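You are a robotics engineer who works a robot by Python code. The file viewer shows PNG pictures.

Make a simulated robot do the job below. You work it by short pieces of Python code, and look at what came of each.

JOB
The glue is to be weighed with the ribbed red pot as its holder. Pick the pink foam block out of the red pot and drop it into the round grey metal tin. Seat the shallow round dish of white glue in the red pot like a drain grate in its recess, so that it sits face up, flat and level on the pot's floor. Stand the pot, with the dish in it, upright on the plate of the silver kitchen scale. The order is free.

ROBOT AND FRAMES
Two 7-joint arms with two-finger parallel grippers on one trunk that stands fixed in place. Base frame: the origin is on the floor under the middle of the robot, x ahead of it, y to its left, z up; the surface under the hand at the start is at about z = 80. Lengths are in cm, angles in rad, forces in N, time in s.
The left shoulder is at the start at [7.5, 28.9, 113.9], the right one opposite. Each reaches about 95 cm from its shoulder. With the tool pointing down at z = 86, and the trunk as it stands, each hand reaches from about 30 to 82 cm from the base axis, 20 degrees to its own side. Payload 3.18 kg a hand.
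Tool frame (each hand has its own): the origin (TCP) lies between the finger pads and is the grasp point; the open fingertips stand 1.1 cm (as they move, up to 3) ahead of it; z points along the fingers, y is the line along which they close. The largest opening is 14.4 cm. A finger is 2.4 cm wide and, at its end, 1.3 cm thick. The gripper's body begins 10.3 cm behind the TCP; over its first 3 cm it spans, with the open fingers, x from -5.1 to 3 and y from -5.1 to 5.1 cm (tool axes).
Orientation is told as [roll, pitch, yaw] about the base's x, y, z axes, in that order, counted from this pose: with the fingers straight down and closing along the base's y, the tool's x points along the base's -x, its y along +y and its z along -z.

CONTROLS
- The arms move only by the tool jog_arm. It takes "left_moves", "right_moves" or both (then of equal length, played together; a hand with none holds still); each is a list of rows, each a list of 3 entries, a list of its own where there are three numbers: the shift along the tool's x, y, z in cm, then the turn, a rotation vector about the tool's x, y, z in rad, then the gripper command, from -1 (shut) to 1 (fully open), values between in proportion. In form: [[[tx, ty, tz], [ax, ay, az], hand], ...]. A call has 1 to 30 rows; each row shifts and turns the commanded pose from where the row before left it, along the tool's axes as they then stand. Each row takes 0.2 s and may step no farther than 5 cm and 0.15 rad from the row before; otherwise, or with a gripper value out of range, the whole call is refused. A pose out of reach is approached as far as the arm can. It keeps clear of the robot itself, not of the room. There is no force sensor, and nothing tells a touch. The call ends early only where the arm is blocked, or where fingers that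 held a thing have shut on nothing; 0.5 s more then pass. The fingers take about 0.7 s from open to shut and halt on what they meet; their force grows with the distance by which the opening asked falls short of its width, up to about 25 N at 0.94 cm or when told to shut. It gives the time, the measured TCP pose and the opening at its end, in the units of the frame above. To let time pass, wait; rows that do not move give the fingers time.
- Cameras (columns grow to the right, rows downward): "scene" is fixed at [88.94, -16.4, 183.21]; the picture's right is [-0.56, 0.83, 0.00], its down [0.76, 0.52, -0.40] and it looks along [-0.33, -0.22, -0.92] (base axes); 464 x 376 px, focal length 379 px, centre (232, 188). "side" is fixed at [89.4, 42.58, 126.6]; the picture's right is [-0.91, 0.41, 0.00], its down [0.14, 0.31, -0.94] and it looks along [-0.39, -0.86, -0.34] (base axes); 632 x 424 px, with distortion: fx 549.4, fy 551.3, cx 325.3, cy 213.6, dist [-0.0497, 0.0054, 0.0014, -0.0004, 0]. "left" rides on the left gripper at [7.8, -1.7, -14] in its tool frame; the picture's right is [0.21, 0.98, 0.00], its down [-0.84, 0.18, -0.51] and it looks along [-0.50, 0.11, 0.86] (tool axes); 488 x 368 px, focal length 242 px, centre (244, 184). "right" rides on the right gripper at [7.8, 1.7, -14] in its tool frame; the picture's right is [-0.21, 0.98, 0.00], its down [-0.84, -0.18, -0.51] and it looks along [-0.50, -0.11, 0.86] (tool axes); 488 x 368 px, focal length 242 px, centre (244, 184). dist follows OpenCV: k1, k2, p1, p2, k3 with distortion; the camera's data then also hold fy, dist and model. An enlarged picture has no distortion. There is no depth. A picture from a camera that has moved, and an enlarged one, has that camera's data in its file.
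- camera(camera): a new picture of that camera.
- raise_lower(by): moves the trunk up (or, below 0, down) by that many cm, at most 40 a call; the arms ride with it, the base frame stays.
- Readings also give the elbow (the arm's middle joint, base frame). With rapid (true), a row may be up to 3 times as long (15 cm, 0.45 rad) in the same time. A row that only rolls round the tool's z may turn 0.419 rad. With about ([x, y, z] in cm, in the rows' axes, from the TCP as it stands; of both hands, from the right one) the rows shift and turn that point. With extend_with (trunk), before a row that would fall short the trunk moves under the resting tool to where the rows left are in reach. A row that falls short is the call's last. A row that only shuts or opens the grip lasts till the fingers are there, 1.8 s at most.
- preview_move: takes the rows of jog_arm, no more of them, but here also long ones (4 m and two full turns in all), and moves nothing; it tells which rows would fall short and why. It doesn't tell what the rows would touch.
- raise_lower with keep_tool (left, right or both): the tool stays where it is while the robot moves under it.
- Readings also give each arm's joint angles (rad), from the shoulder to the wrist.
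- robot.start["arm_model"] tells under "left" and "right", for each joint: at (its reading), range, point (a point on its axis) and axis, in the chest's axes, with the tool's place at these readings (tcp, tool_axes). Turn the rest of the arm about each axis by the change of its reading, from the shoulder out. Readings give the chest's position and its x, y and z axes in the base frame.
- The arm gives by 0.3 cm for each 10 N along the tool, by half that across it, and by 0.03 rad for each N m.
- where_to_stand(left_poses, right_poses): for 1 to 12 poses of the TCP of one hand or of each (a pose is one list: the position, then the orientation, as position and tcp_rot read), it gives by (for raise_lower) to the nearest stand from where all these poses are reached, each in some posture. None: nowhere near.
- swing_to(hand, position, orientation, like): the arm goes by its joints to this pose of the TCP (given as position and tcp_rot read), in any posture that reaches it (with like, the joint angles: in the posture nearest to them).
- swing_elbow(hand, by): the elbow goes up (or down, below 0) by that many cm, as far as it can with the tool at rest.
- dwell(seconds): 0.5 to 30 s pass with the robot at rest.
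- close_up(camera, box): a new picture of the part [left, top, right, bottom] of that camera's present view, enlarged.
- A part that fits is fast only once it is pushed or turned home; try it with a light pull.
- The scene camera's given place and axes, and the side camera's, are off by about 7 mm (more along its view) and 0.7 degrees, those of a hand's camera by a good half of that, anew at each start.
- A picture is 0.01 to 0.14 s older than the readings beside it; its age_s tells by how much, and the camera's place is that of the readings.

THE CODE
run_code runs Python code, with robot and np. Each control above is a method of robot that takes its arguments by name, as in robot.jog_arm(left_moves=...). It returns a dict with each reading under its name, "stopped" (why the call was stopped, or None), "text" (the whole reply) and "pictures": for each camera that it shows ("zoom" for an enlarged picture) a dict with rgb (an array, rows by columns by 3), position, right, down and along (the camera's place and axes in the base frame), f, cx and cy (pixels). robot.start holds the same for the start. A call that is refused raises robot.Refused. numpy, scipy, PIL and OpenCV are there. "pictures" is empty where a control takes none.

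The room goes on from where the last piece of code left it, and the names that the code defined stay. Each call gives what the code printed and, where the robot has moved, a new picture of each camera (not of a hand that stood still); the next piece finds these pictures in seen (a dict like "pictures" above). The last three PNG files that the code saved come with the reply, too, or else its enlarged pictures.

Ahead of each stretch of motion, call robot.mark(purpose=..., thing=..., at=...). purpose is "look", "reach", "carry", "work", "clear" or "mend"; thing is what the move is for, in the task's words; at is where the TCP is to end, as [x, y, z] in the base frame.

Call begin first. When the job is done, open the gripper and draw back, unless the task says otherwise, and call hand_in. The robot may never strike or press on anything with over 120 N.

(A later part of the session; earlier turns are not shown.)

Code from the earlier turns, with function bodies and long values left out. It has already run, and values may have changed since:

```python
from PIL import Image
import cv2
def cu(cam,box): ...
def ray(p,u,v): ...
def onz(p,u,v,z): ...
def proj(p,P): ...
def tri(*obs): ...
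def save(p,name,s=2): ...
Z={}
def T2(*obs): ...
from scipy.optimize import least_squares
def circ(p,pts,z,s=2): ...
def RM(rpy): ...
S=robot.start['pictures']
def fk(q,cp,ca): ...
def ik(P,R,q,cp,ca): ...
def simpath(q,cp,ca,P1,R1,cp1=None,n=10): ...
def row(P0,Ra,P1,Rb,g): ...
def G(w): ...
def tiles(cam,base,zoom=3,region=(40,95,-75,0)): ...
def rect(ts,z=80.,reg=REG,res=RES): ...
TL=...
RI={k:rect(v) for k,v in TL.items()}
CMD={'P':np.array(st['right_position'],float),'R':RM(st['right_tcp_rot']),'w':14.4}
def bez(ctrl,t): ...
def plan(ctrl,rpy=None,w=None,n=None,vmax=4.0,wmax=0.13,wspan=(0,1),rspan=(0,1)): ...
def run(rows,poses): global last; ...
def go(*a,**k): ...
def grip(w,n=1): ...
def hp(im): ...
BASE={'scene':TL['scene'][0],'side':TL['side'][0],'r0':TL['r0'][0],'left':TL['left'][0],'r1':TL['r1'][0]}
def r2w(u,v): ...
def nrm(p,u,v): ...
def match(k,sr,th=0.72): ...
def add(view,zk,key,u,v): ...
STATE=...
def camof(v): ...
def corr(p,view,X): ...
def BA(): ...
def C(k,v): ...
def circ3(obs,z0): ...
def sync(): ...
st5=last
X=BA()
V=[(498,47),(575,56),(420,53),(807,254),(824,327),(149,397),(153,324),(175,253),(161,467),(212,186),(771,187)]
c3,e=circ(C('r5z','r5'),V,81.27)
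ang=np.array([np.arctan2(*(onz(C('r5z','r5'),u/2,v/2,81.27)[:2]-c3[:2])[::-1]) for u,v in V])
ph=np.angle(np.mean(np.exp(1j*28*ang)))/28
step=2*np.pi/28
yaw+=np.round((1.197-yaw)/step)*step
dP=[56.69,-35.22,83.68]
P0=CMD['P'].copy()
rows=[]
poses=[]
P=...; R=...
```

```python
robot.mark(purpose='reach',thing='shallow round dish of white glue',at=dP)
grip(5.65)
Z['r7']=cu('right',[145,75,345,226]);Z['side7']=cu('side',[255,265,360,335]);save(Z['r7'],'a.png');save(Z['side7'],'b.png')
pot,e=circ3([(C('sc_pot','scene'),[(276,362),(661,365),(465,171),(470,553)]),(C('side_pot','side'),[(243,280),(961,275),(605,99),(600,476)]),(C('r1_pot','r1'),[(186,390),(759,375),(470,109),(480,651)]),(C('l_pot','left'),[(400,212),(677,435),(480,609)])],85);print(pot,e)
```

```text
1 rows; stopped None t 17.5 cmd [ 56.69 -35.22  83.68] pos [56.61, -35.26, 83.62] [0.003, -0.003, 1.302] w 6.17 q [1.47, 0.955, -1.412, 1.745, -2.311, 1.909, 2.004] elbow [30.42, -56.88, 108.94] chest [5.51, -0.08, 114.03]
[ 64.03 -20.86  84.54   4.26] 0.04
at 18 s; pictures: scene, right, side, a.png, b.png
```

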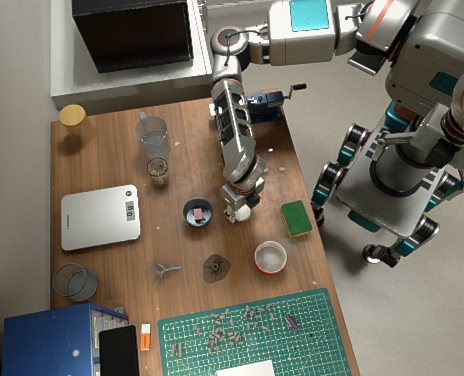

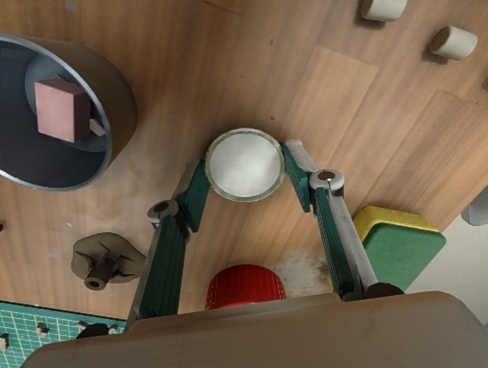

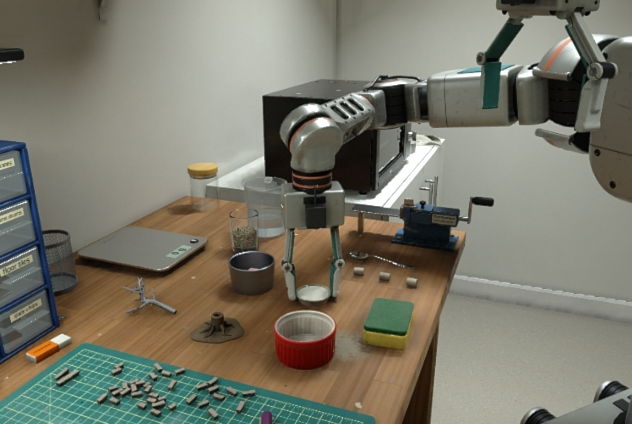

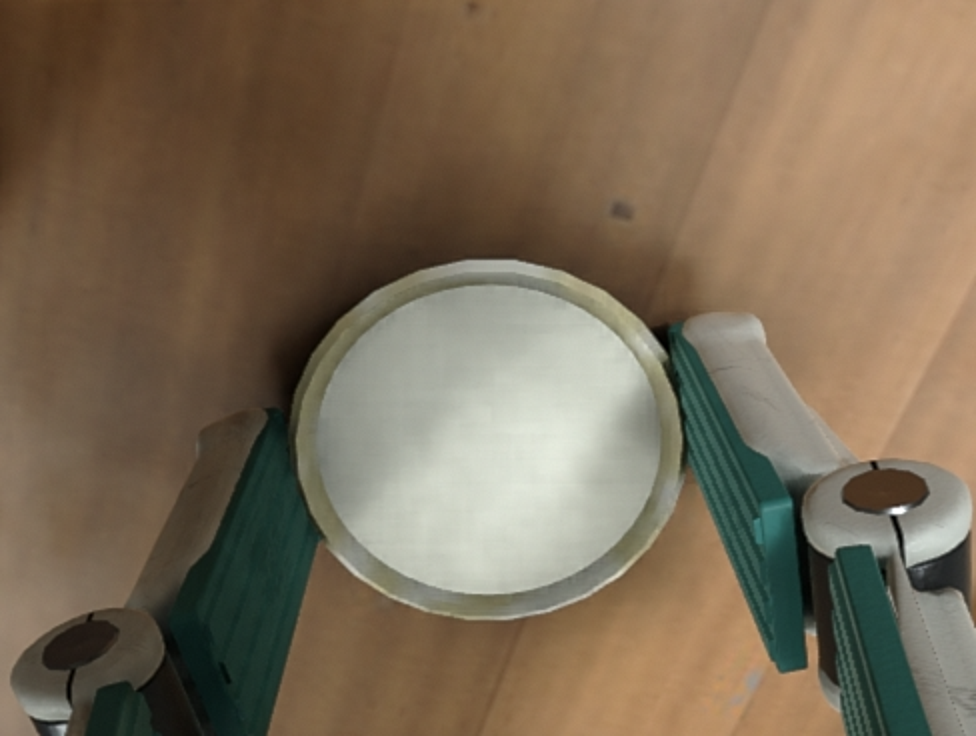

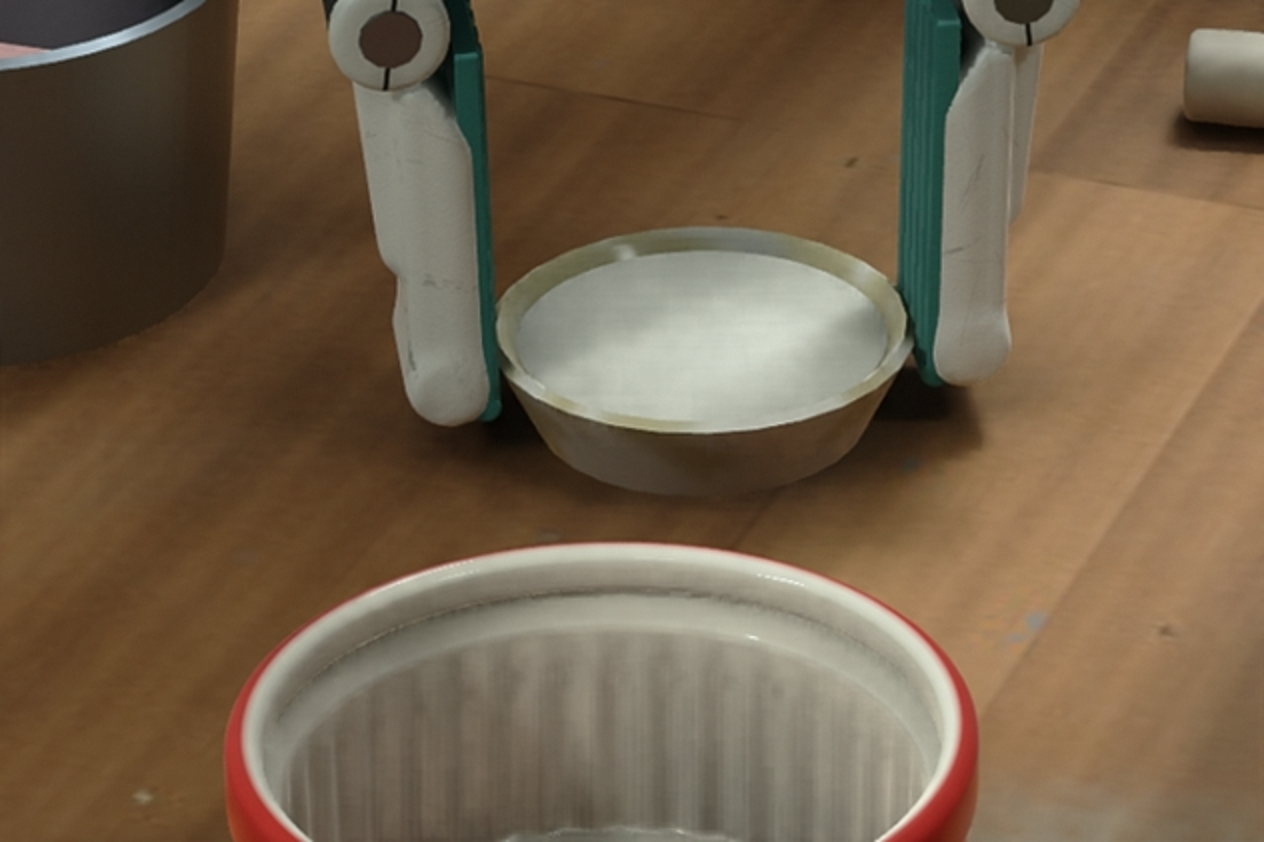

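```python
pP=[64.03,-20.86,88.8]
rows,poses=plan([[*dP[:2],92],[*dP[:2],93.5],[*pP[:2],93],[*pP[:2],92],pP],vmax=2.2)
for p in poses: print(p[0])
robot.mark(purpose='carry',thing='shallow round dish of white glue',at=pP)
run(rows,poses)
Z['r8']=cu('right',[145,75,345,226]);Z['side8']=cu('side',[245,290,365,370]);save(Z['r8'],'a.png');save(Z['side8'],'b.png')
```

```text
[ 56.69 -35.22  84.44]
[ 56.7  -35.2   85.57]
[ 56.74 -35.12  86.99]
[ 56.9  -34.81  88.64]
[ 57.33 -33.97  90.24]
[ 58.07 -32.51  91.4 ]
[ 58.98 -30.74  92.05]
[ 59.94 -28.87  92.36]
[ 60.89 -27.    92.44]
[ 61.81 -25.21  92.33]
[ 62.65 -23.56  92.05]
[ 63.38 -22.14  91.52]
[ 63.87 -21.16  90.63]
[ 64.02 -20.88  89.56]
[ 64.03 -20.86  88.8 ]
15 rows; stopped None t 21.0 cmd [ 64.03 -20.86  88.8 ] pos [63.83, -20.98, 88.81] [0.003, -0.005, 1.302] w 6.17 q [1.6, 0.539, -1.424, 1.429, -2.339, 2.035, 2.04] elbow [40.09, -44.93, 111.27] chest [5.52, -0.08, 114.03]
at 21 s; pictures: scene, right, side, a.png, b.png
```

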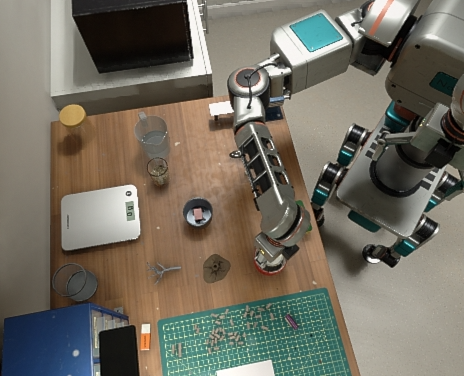

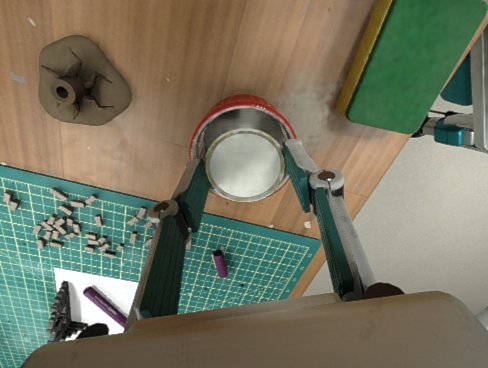

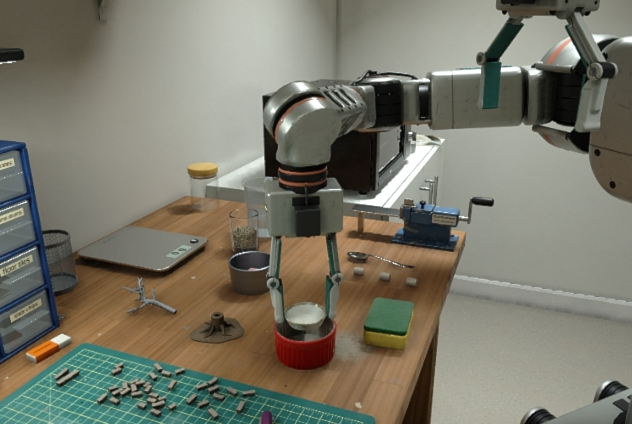

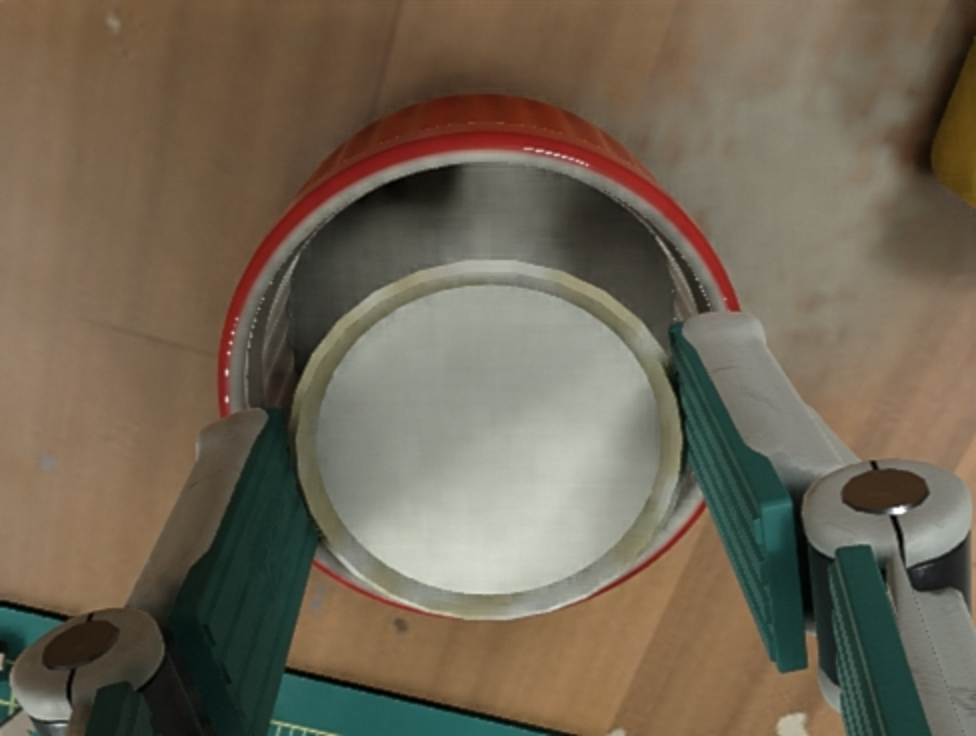

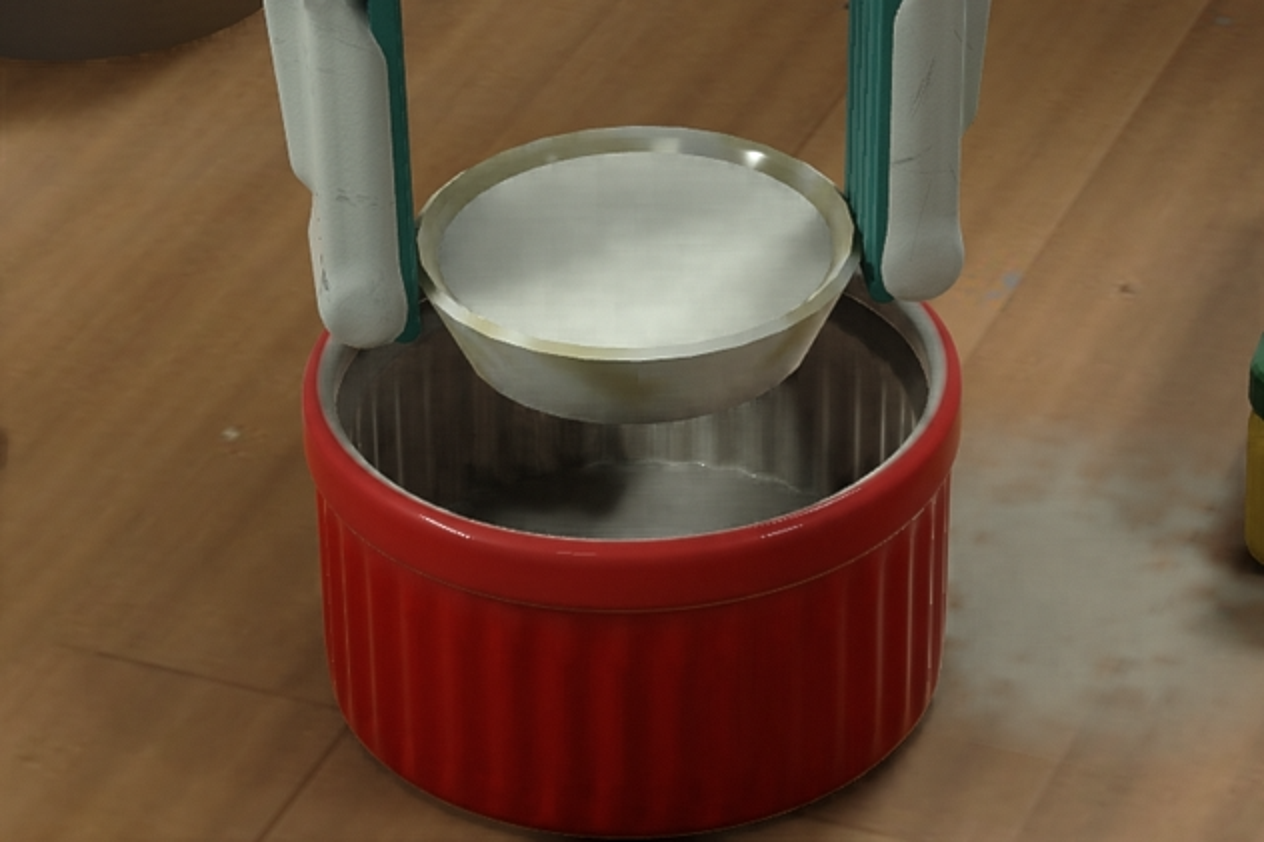

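```python
d8,e=circ3([(C('r8','x'),[(288,445),(687,430),(490,259),(485,619)]),(C('side8','side'),[(416,245),(860,240),(645,125),(630,361)])],86.4);print(d8,e)
p8,e=circ(C('r8','x'),[(230,390),(485,150),(727,308),(290,237),(650,553),(340,579)],84.54);print(p8,e)
off=pot[:2]-d8[:2];print(off)
```

```text
[ 63.9  -20.91  86.51   3.07] 0.07
[ 64.   -20.83   4.25] 0.07
[0.13 0.05]
at 21 s; pictures: none, as the robot has not moved
```

```python
pP=[64.11,-20.82,87.68]
robot.mark(purpose='carry',thing='shallow round dish of white glue',at=pP)
go([pP],n=3)
Z['r9']=cu('right',[145,75,345,226]);Z['side9']=cu('side',[245,290,365,370]);save(Z['r9'],'a.png');save(Z['side9'],'b.png')
```

```text
3 rows; stopped None t 22.0 cmd [ 64.11 -20.82  87.68] pos [63.97, -20.96, 87.78] [0.003, -0.003, 1.302] w 6.17 q [1.58, 0.538, -1.424, 1.426, -2.346, 2.016, 2.047] elbow [40.1, -44.74, 110.72] chest [5.52, -0.08, 114.03]
at 22 s; pictures: scene, right, side, a.png, b.png
```

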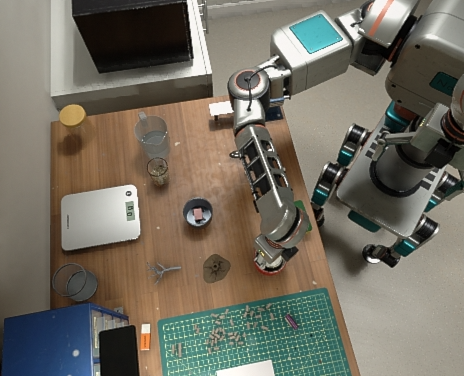

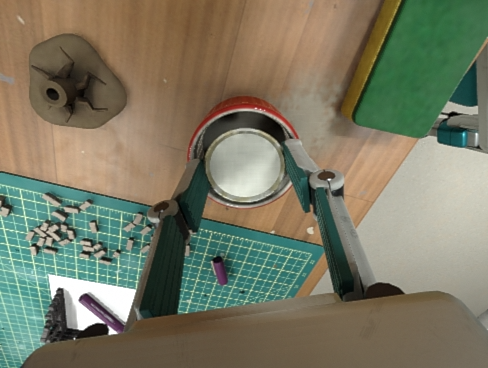

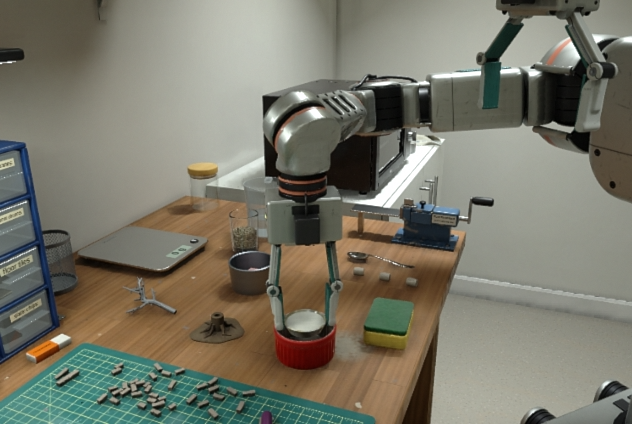

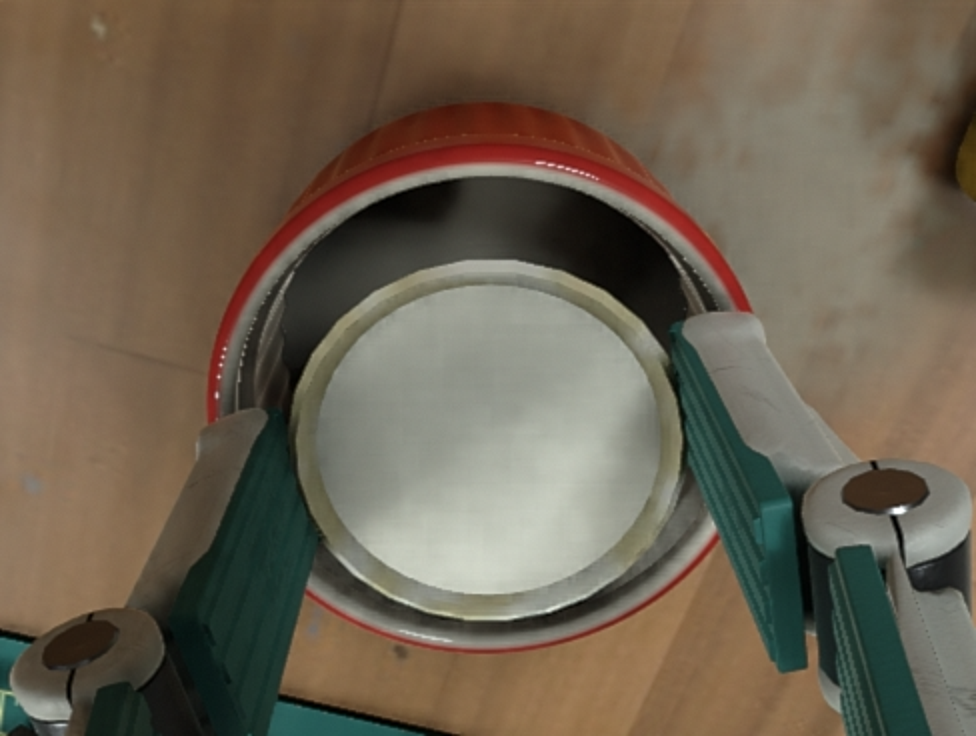

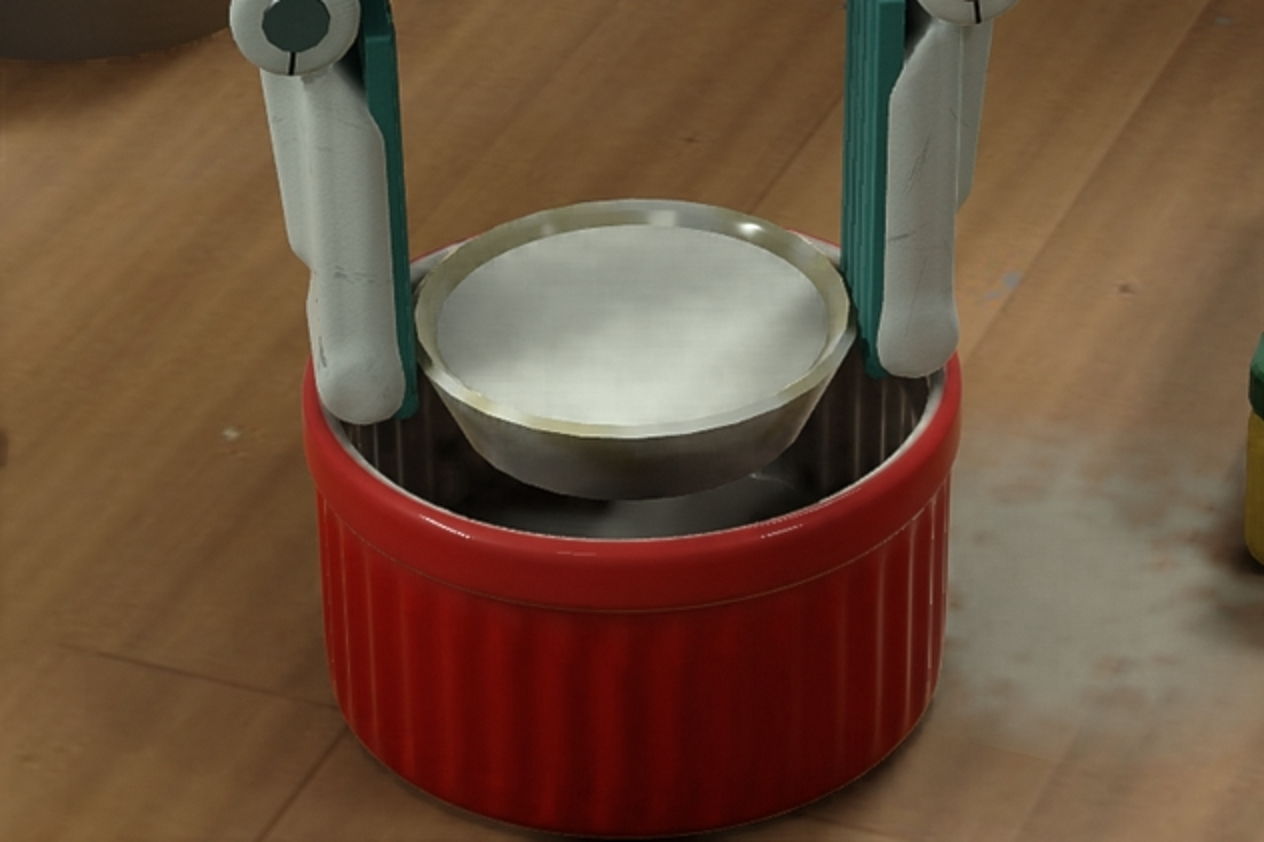

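```python
robot.mark(purpose='clear',thing='shallow round dish of white glue',at=pP)
grip(11.8)
Z['r10']=cu('right',[165,88,325,209]);Z['side10']=cu('side',[245,290,365,370]);save(Z['r10'],'a.png');save(Z['side10'],'b.png')
Z['sc10']=cu('scene',[232,227,309,289]);save(Z['sc10'],'c.png')
```

```text
1 rows; stopped None t 23.0 cmd [ 64.11 -20.82  87.68] pos [63.97, -20.95, 87.77] [0.001, -0.003, 1.302] w 11.83 q [1.58, 0.536, -1.424, 1.426, -2.346, 2.016, 2.047] elbow [40.1, -44.74, 110.72] chest [5.51, -0.08, 114.03]
at 23 s; pictures: scene, right, side, a.png, b.png, c.png
```

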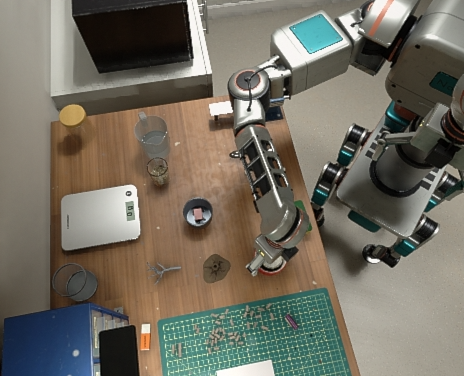

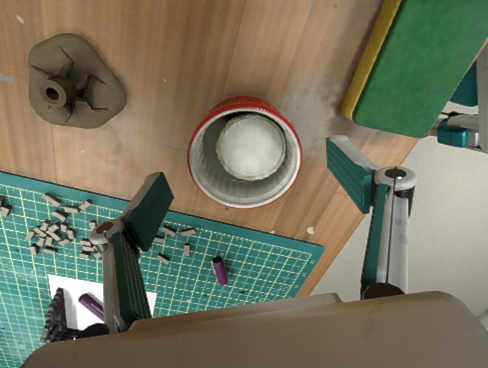

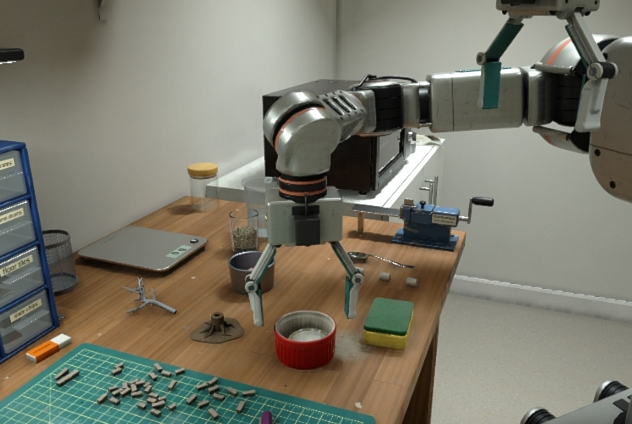

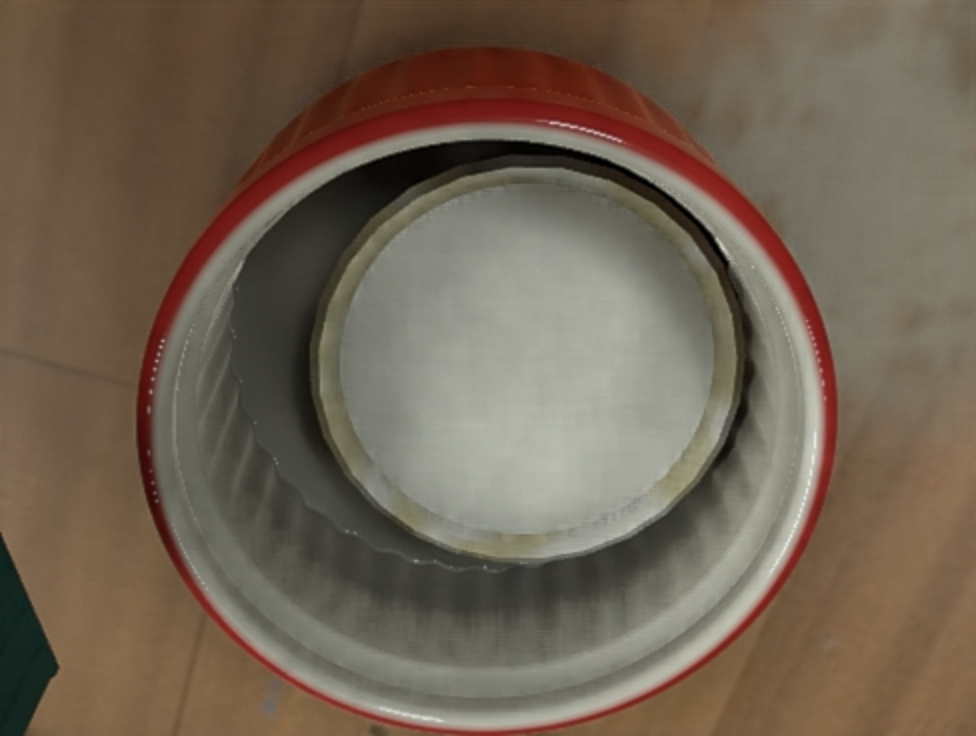

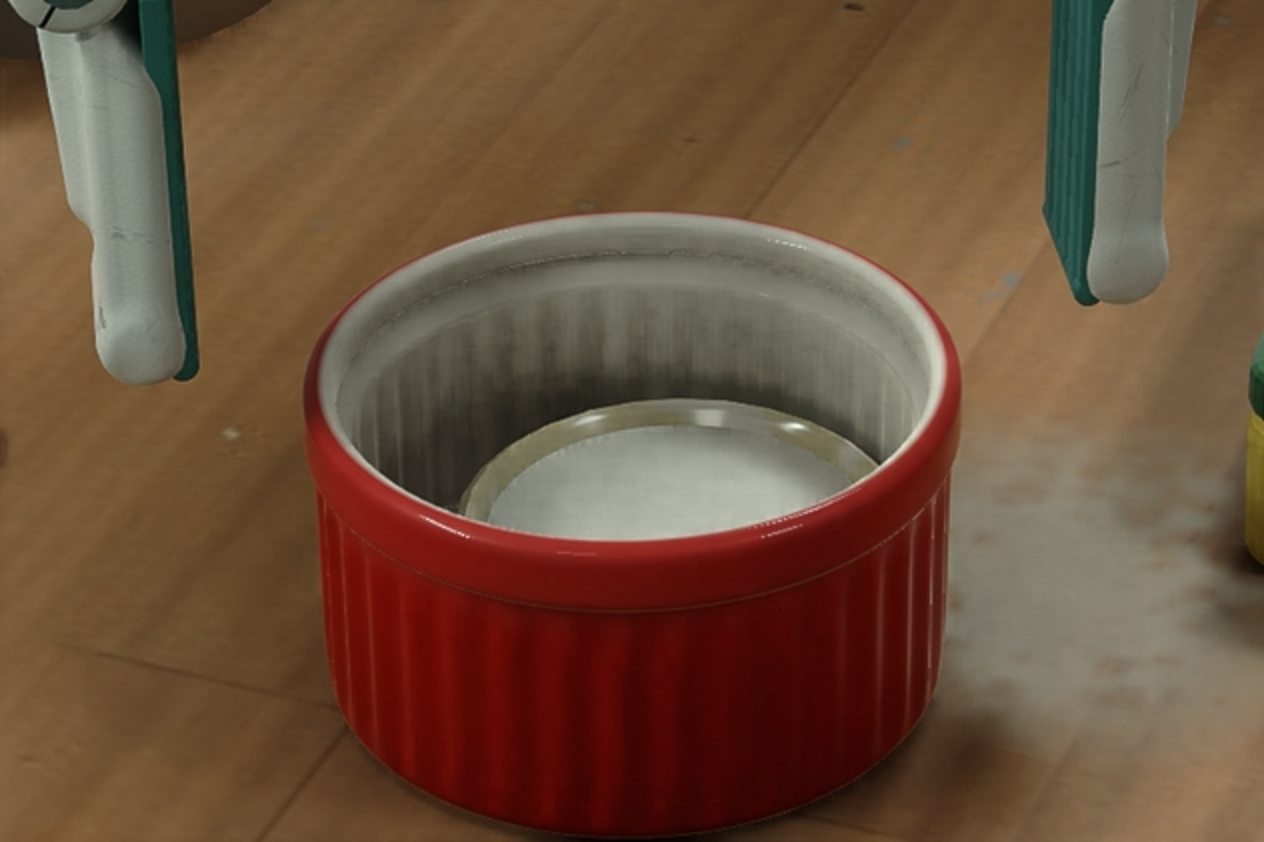

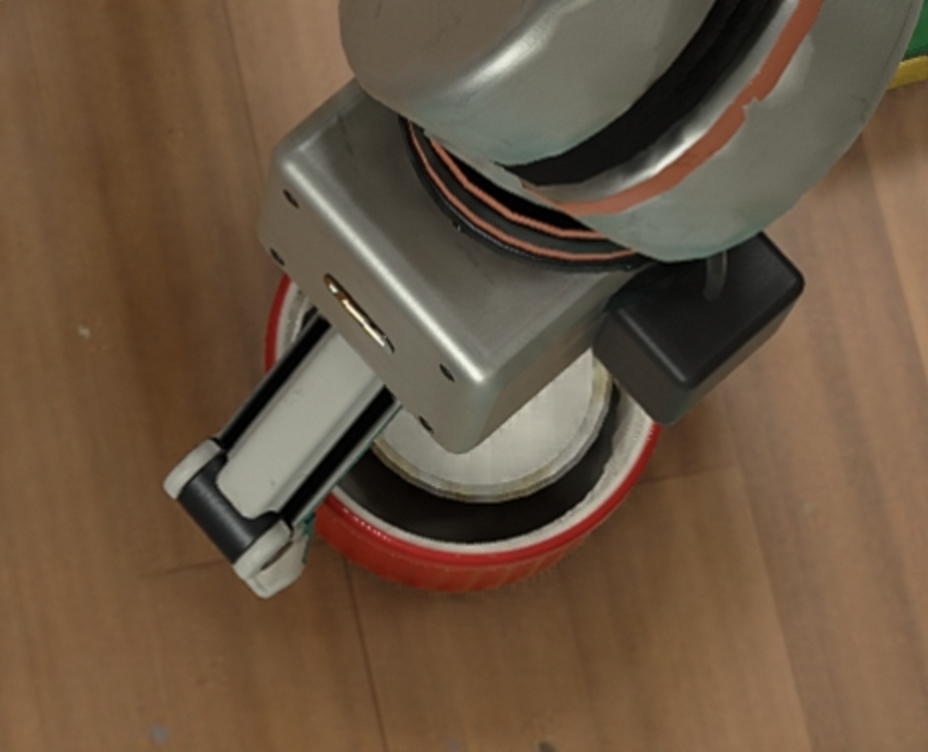

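```python
def circ5(obs,c0):
    def f(q):
        n=np.array([q[4],q[5],1.]);r=[]
        for p,pts in obs:
            for u,v in pts:
                o,d=ray(p,u/2,v/2);P=o+d*((q[:3]-o)@n)/(d@n);r.append(np.linalg.norm(P-q[:3])-q[3])
        return r
    r=least_squares(f,[*c0,3,0,0]);return np.round(r.x,3).tolist(),np.abs(r.fun).max().round(2)
print(circ5([(C('r10','x'),[(309,357),(745,355),(535,154),(525,563),(372,217),(698,540),(669,199),(348,480)]),(C('side10','side'),[(461,505),(680,398),(880,457),(540,428),(800,413)]),(C('sc10','scene'),[(490,502),(613,385),(385,459)])],[63.5,-20.9,82.1]))
print(circ(C('r10','x'),[(152,430),(824,420),(490,123),(490,730)],84.54))
cs=np.array([onz(C('sc_scale','scene'),u/2,v/2,81.7) for u,v in [(137,218),(765,114),(807,565),(143,682)]]);print(cs,cs.mean(0))
print('glass',tri((corr(S['scene'],'scene',X),157.5,167),(corr(S['side'],'side',X),244,213),(corr(S['right'],'r0',X),188,214)))
```

```text
([63.39, -20.665, 82.317, 3.093, -0.001, -0.072], np.float64(0.42))
(array([ 64.01, -20.79,   4.26]), np.float64(0.02))
[[ 82.79 -81.14  81.7 ]
 [ 67.32 -65.63  81.7 ]
 [ 79.24 -53.77  81.7 ]
 [ 94.63 -69.22  81.7 ]] [ 80.99 -67.44  81.7 ]
glass (array([ 61.13, -61.07,  87.87]), [0.1, 0.09, 0.08])
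at 23 s; pictures: none, as the robot has not moved
```

```python
res=circ5([(C('r10','x'),[(309,357),(745,355),(535,154),(525,563),(372,217),(669,199),(348,480),(722,455),(640,531)]),(C('side10','side'),[(461,505),(680,398),(880,457),(540,428),(800,413)]),(C('sc10','scene'),[(490,502),(613,385),(385,459)])],[63.5,-20.9,82.1]);print(res)
def overlay(p,circs,name):
    im=cv2.resize(p['rgb'],None,fx=2,fy=2,interpolation=cv2.INTER_CUBIC);t=np.linspace(0,2*np.pi,60)
    for x,y,z,r in circs:
        for u,v in 2*proj(p,np.c_[x+r*np.cos(t),y+r*np.sin(t),z+0*t]): cv2.circle(im,(int(u),int(v)),2,(0,255,255),-1)
    Image.fromarray(im).save(name)
overlay(C('r10','x'),[res[0][:4]],'a.png');overlay(C('side10','side'),[res[0][:4]],'b.png')
cpn=np.array(last['chest position']);can=np.array(last['chest axes']);qn=np.array(last['right_joint angles'])
for yg,tilt in [(1.3,.75),(1.6,.75),(2.0,.75),(2.4,.75)]:
    Rg=RM([0,tilt,yg]);Rs=RM([0,tilt,2.6])
    cg=np.array([64.03,-20.84,84.1]);cs_=np.array([81.2,-67.6,85.95])
    tg=cg-Rg[:,2]*0.3;ts_=cs_-Rs[:,2]*0.3
    way=[(tg,Rg),(tg+[0,0,10],Rg),(ts_+[0,0,8],Rs),(ts_,Rs)]
    P,R=CMD['P'],CMD['R'];rows=[];q=qn
    for p,r in way: rows.append(row(P,R,p,r,G(11.8)));P,R=p,r;q=simpath(q,cpn,can,p,r)
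    print(yg,tilt,robot.preview_move(right_moves=rows)['text'])
```

```text
([63.396, -20.704, 82.15, 3.079, 0.008, -0.011], np.float64(0.04))
[ 64.08 -20.64  84.32] q [ 1.71 -0.05 -2.07  0.8  -2.49  2.42  1.7 ] err 0.0 elbow [ 43.75 -24.53 112.82] wrist [ 68.65  -4.15 102.69]
[ 64.08 -20.64  94.32] q [ 1.91 -0.03 -2.13  0.88 -2.43  2.55  1.56] err 0.0 elbow [ 43.29 -25.15 120.03] wrist [ 68.66  -4.15 112.68]
[ 81.02 -67.49  94.17] q [ 1.78  0.88 -1.8   0.88 -2.16  1.    0.46] err 0.01 elbow [ 32.9  -55.15 115.23] wrist [ 66.35 -58.67 112.53]
[ 81.02 -67.49  86.17] q [ 1.63  0.85 -1.79  0.83 -2.16  0.85  0.56] err 0.0 elbow [ 33.62 -54.37 111.48] wrist [ 66.35 -58.67 104.53]
1.3 0.75 every row is in reach
[ 64.02 -20.64  84.32] q [ 1.75  0.06 -2.04  1.13 -2.55  2.29  1.74] err 0.0 elbow [ 44.01 -28.37 114.56] wrist [ 63.52  -3.53 102.69]
[ 64.02 -20.64  94.32] q [ 1.95  0.07 -2.05  1.19 -2.48  2.41  1.61] err 0.0 elbow [ 43.16 -28.88 121.7 ] wrist [ 63.52  -3.53 112.68]
[ 81.02 -67.49  94.17] q [ 1.78  0.88 -1.81  0.88 -2.16  1.    0.46] err 0.01 elbow [ 32.91 -55.14 115.32] wrist [ 66.35 -58.67 112.53]
[ 81.02 -67.49  86.17] q [ 1.63  0.85 -1.8   0.83 -2.15  0.85  0.56] err 0.0 elbow [ 33.64 -54.36 111.56] wrist [ 66.35 -58.67 104.53]
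1.6 0.75 every row is in reach
[ 63.94 -20.65  84.32] q [ 1.79  0.19 -2.02  1.48 -2.66  2.13  1.71] err 0.0 elbow [ 43.71 -33.21 115.96] wrist [ 56.82  -5.1  102.69]
[ 63.94 -20.65  94.32] q [ 1.98  0.21 -2.    1.53 -2.57  2.23  1.59] err 0.0 elbow [ 42.53 -33.92 122.86] wrist [ 56.82  -5.1  112.68]
[ 81.02 -67.49  94.17] q [ 1.78  0.88 -1.81  0.88 -2.16  1.    0.46] err 0.01 elbow [ 32.91 -55.14 115.32] wrist [ 66.35 -58.67 112.53]
[ 81.02 -67.49  86.17] q [ 1.63  0.85 -1.8   0.83 -2.15  0.85  0.56] err 0.0 elbow [ 33.64 -54.36 111.56] wrist [ 66.35 -58.67 104.53]
2.0 0.75 every row is in reach
[ 63.88 -20.7   84.32] q [ 1.8   0.35 -2.02  1.77 -2.79  1.95  1.62] err 0.0 elbow [ 42.59 -38.72 116.42] wrist [ 51.26  -9.15 102.69]
[ 63.88 -20.7   94.32] q [ 1.99  0.38 -1.96  1.82 -2.67  2.03  1.49] err 0.0 elbow [ 41.21 -39.7  122.86] wrist [ 51.26  -9.15 112.68]
[ 81.02 -67.49  94.17] q [ 1.78  0.88 -1.81  0.88 -2.16  1.    0.46] err 0.01 elbow [ 32.9  -55.15 115.25] wrist [ 66.35 -58.67 112.53]
[ 81.02 -67.49  86.17] q [ 1.63  0.85 -1.79  0.83 -2.16  0.85  0.56] err 0.0 elbow [ 33.62 -54.37 111.49] wrist [ 66.35 -58.67 104.53]
2.4 0.75 every row is in reach
at 23 s; pictures: scene, side, a.png, b.png
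```

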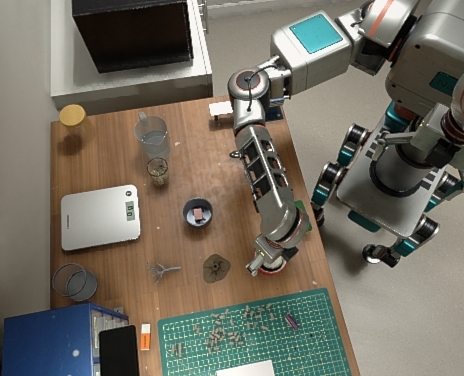

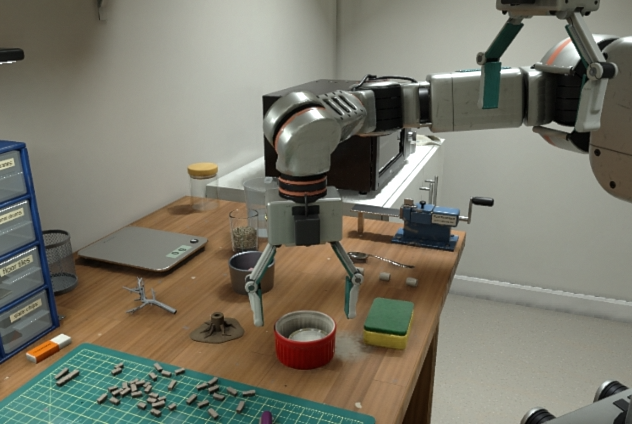

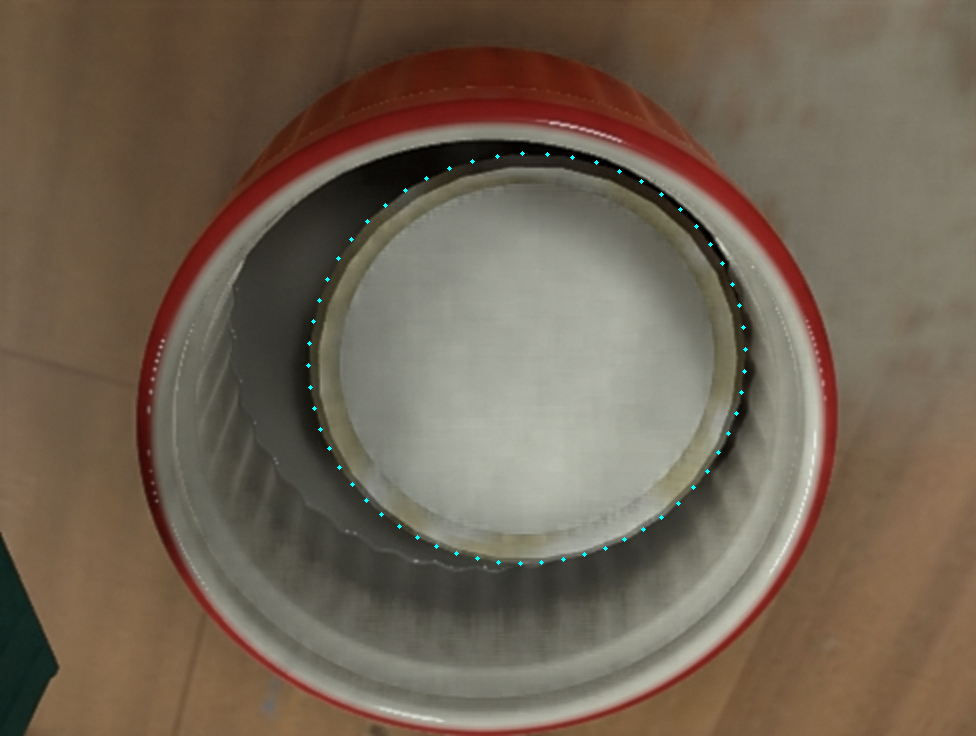

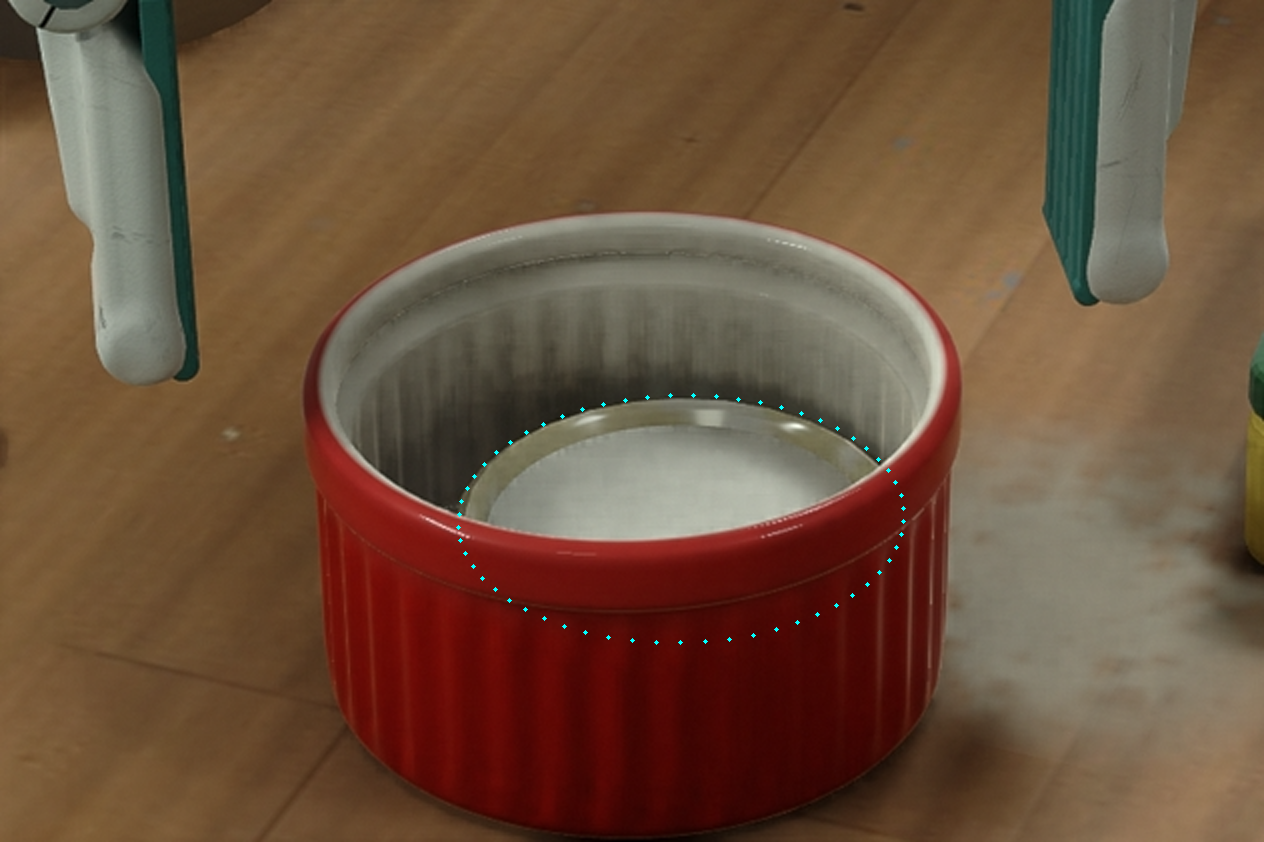

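```python
tilt=.75;yg=1.8
Rg=RM([0,tilt,yg]);cg=np.array([64.05,-20.84,84.05]);tg=cg-0.8*Rg[:,2]
P0=CMD['P'].copy();P,R=P0,CMD['R'];rows=[];poses=[];n=10
for u in np.arange(1,n+1)/n:
    x=0.35*u+0.65*u*u*(3-2*u)
    Pn=P0+(tg-P0)*np.array([x,x,x**1.3]);Rn=RM([0,tilt*x,yaw+(yg-yaw)*x])
    rows.append(row(P,R,Pn,Rn,G(11.8)));poses.append((Pn,Rn,11.8));P,R=Pn,Rn
pv=robot.preview_move(right_moves=rows)['text'];print(pv)
robot.mark(purpose='reach',thing='ribbed red pot',at=[float(a) for a in tg])
if 'every row' in pv:
    run(rows,poses)
    Z['r11']=cu('right',[125,60,375,249]);Z['side11']=cu('side',[235,280,385,380]);save(Z['r11'],'a.png');save(Z['side11'],'b.png')
    Z['sc11']=cu('scene',[232,227,309,289]);save(Z['sc11'],'c.png')
```

```text
every row is in reach
10 rows; stopped None t 25.6 cmd [ 63.93 -20.31  84.64] pos [63.81, -20.55, 84.55] [-0.002, 0.753, 1.797] w 11.83 q [1.805, 0.115, -2.066, 1.323, -2.536, 2.176, 1.768] elbow [43.91, -30.38, 116.52] chest [5.53, -0.08, 113.98]
at 26 s; pictures: scene, right, side, a.png, b.png, c.png
```

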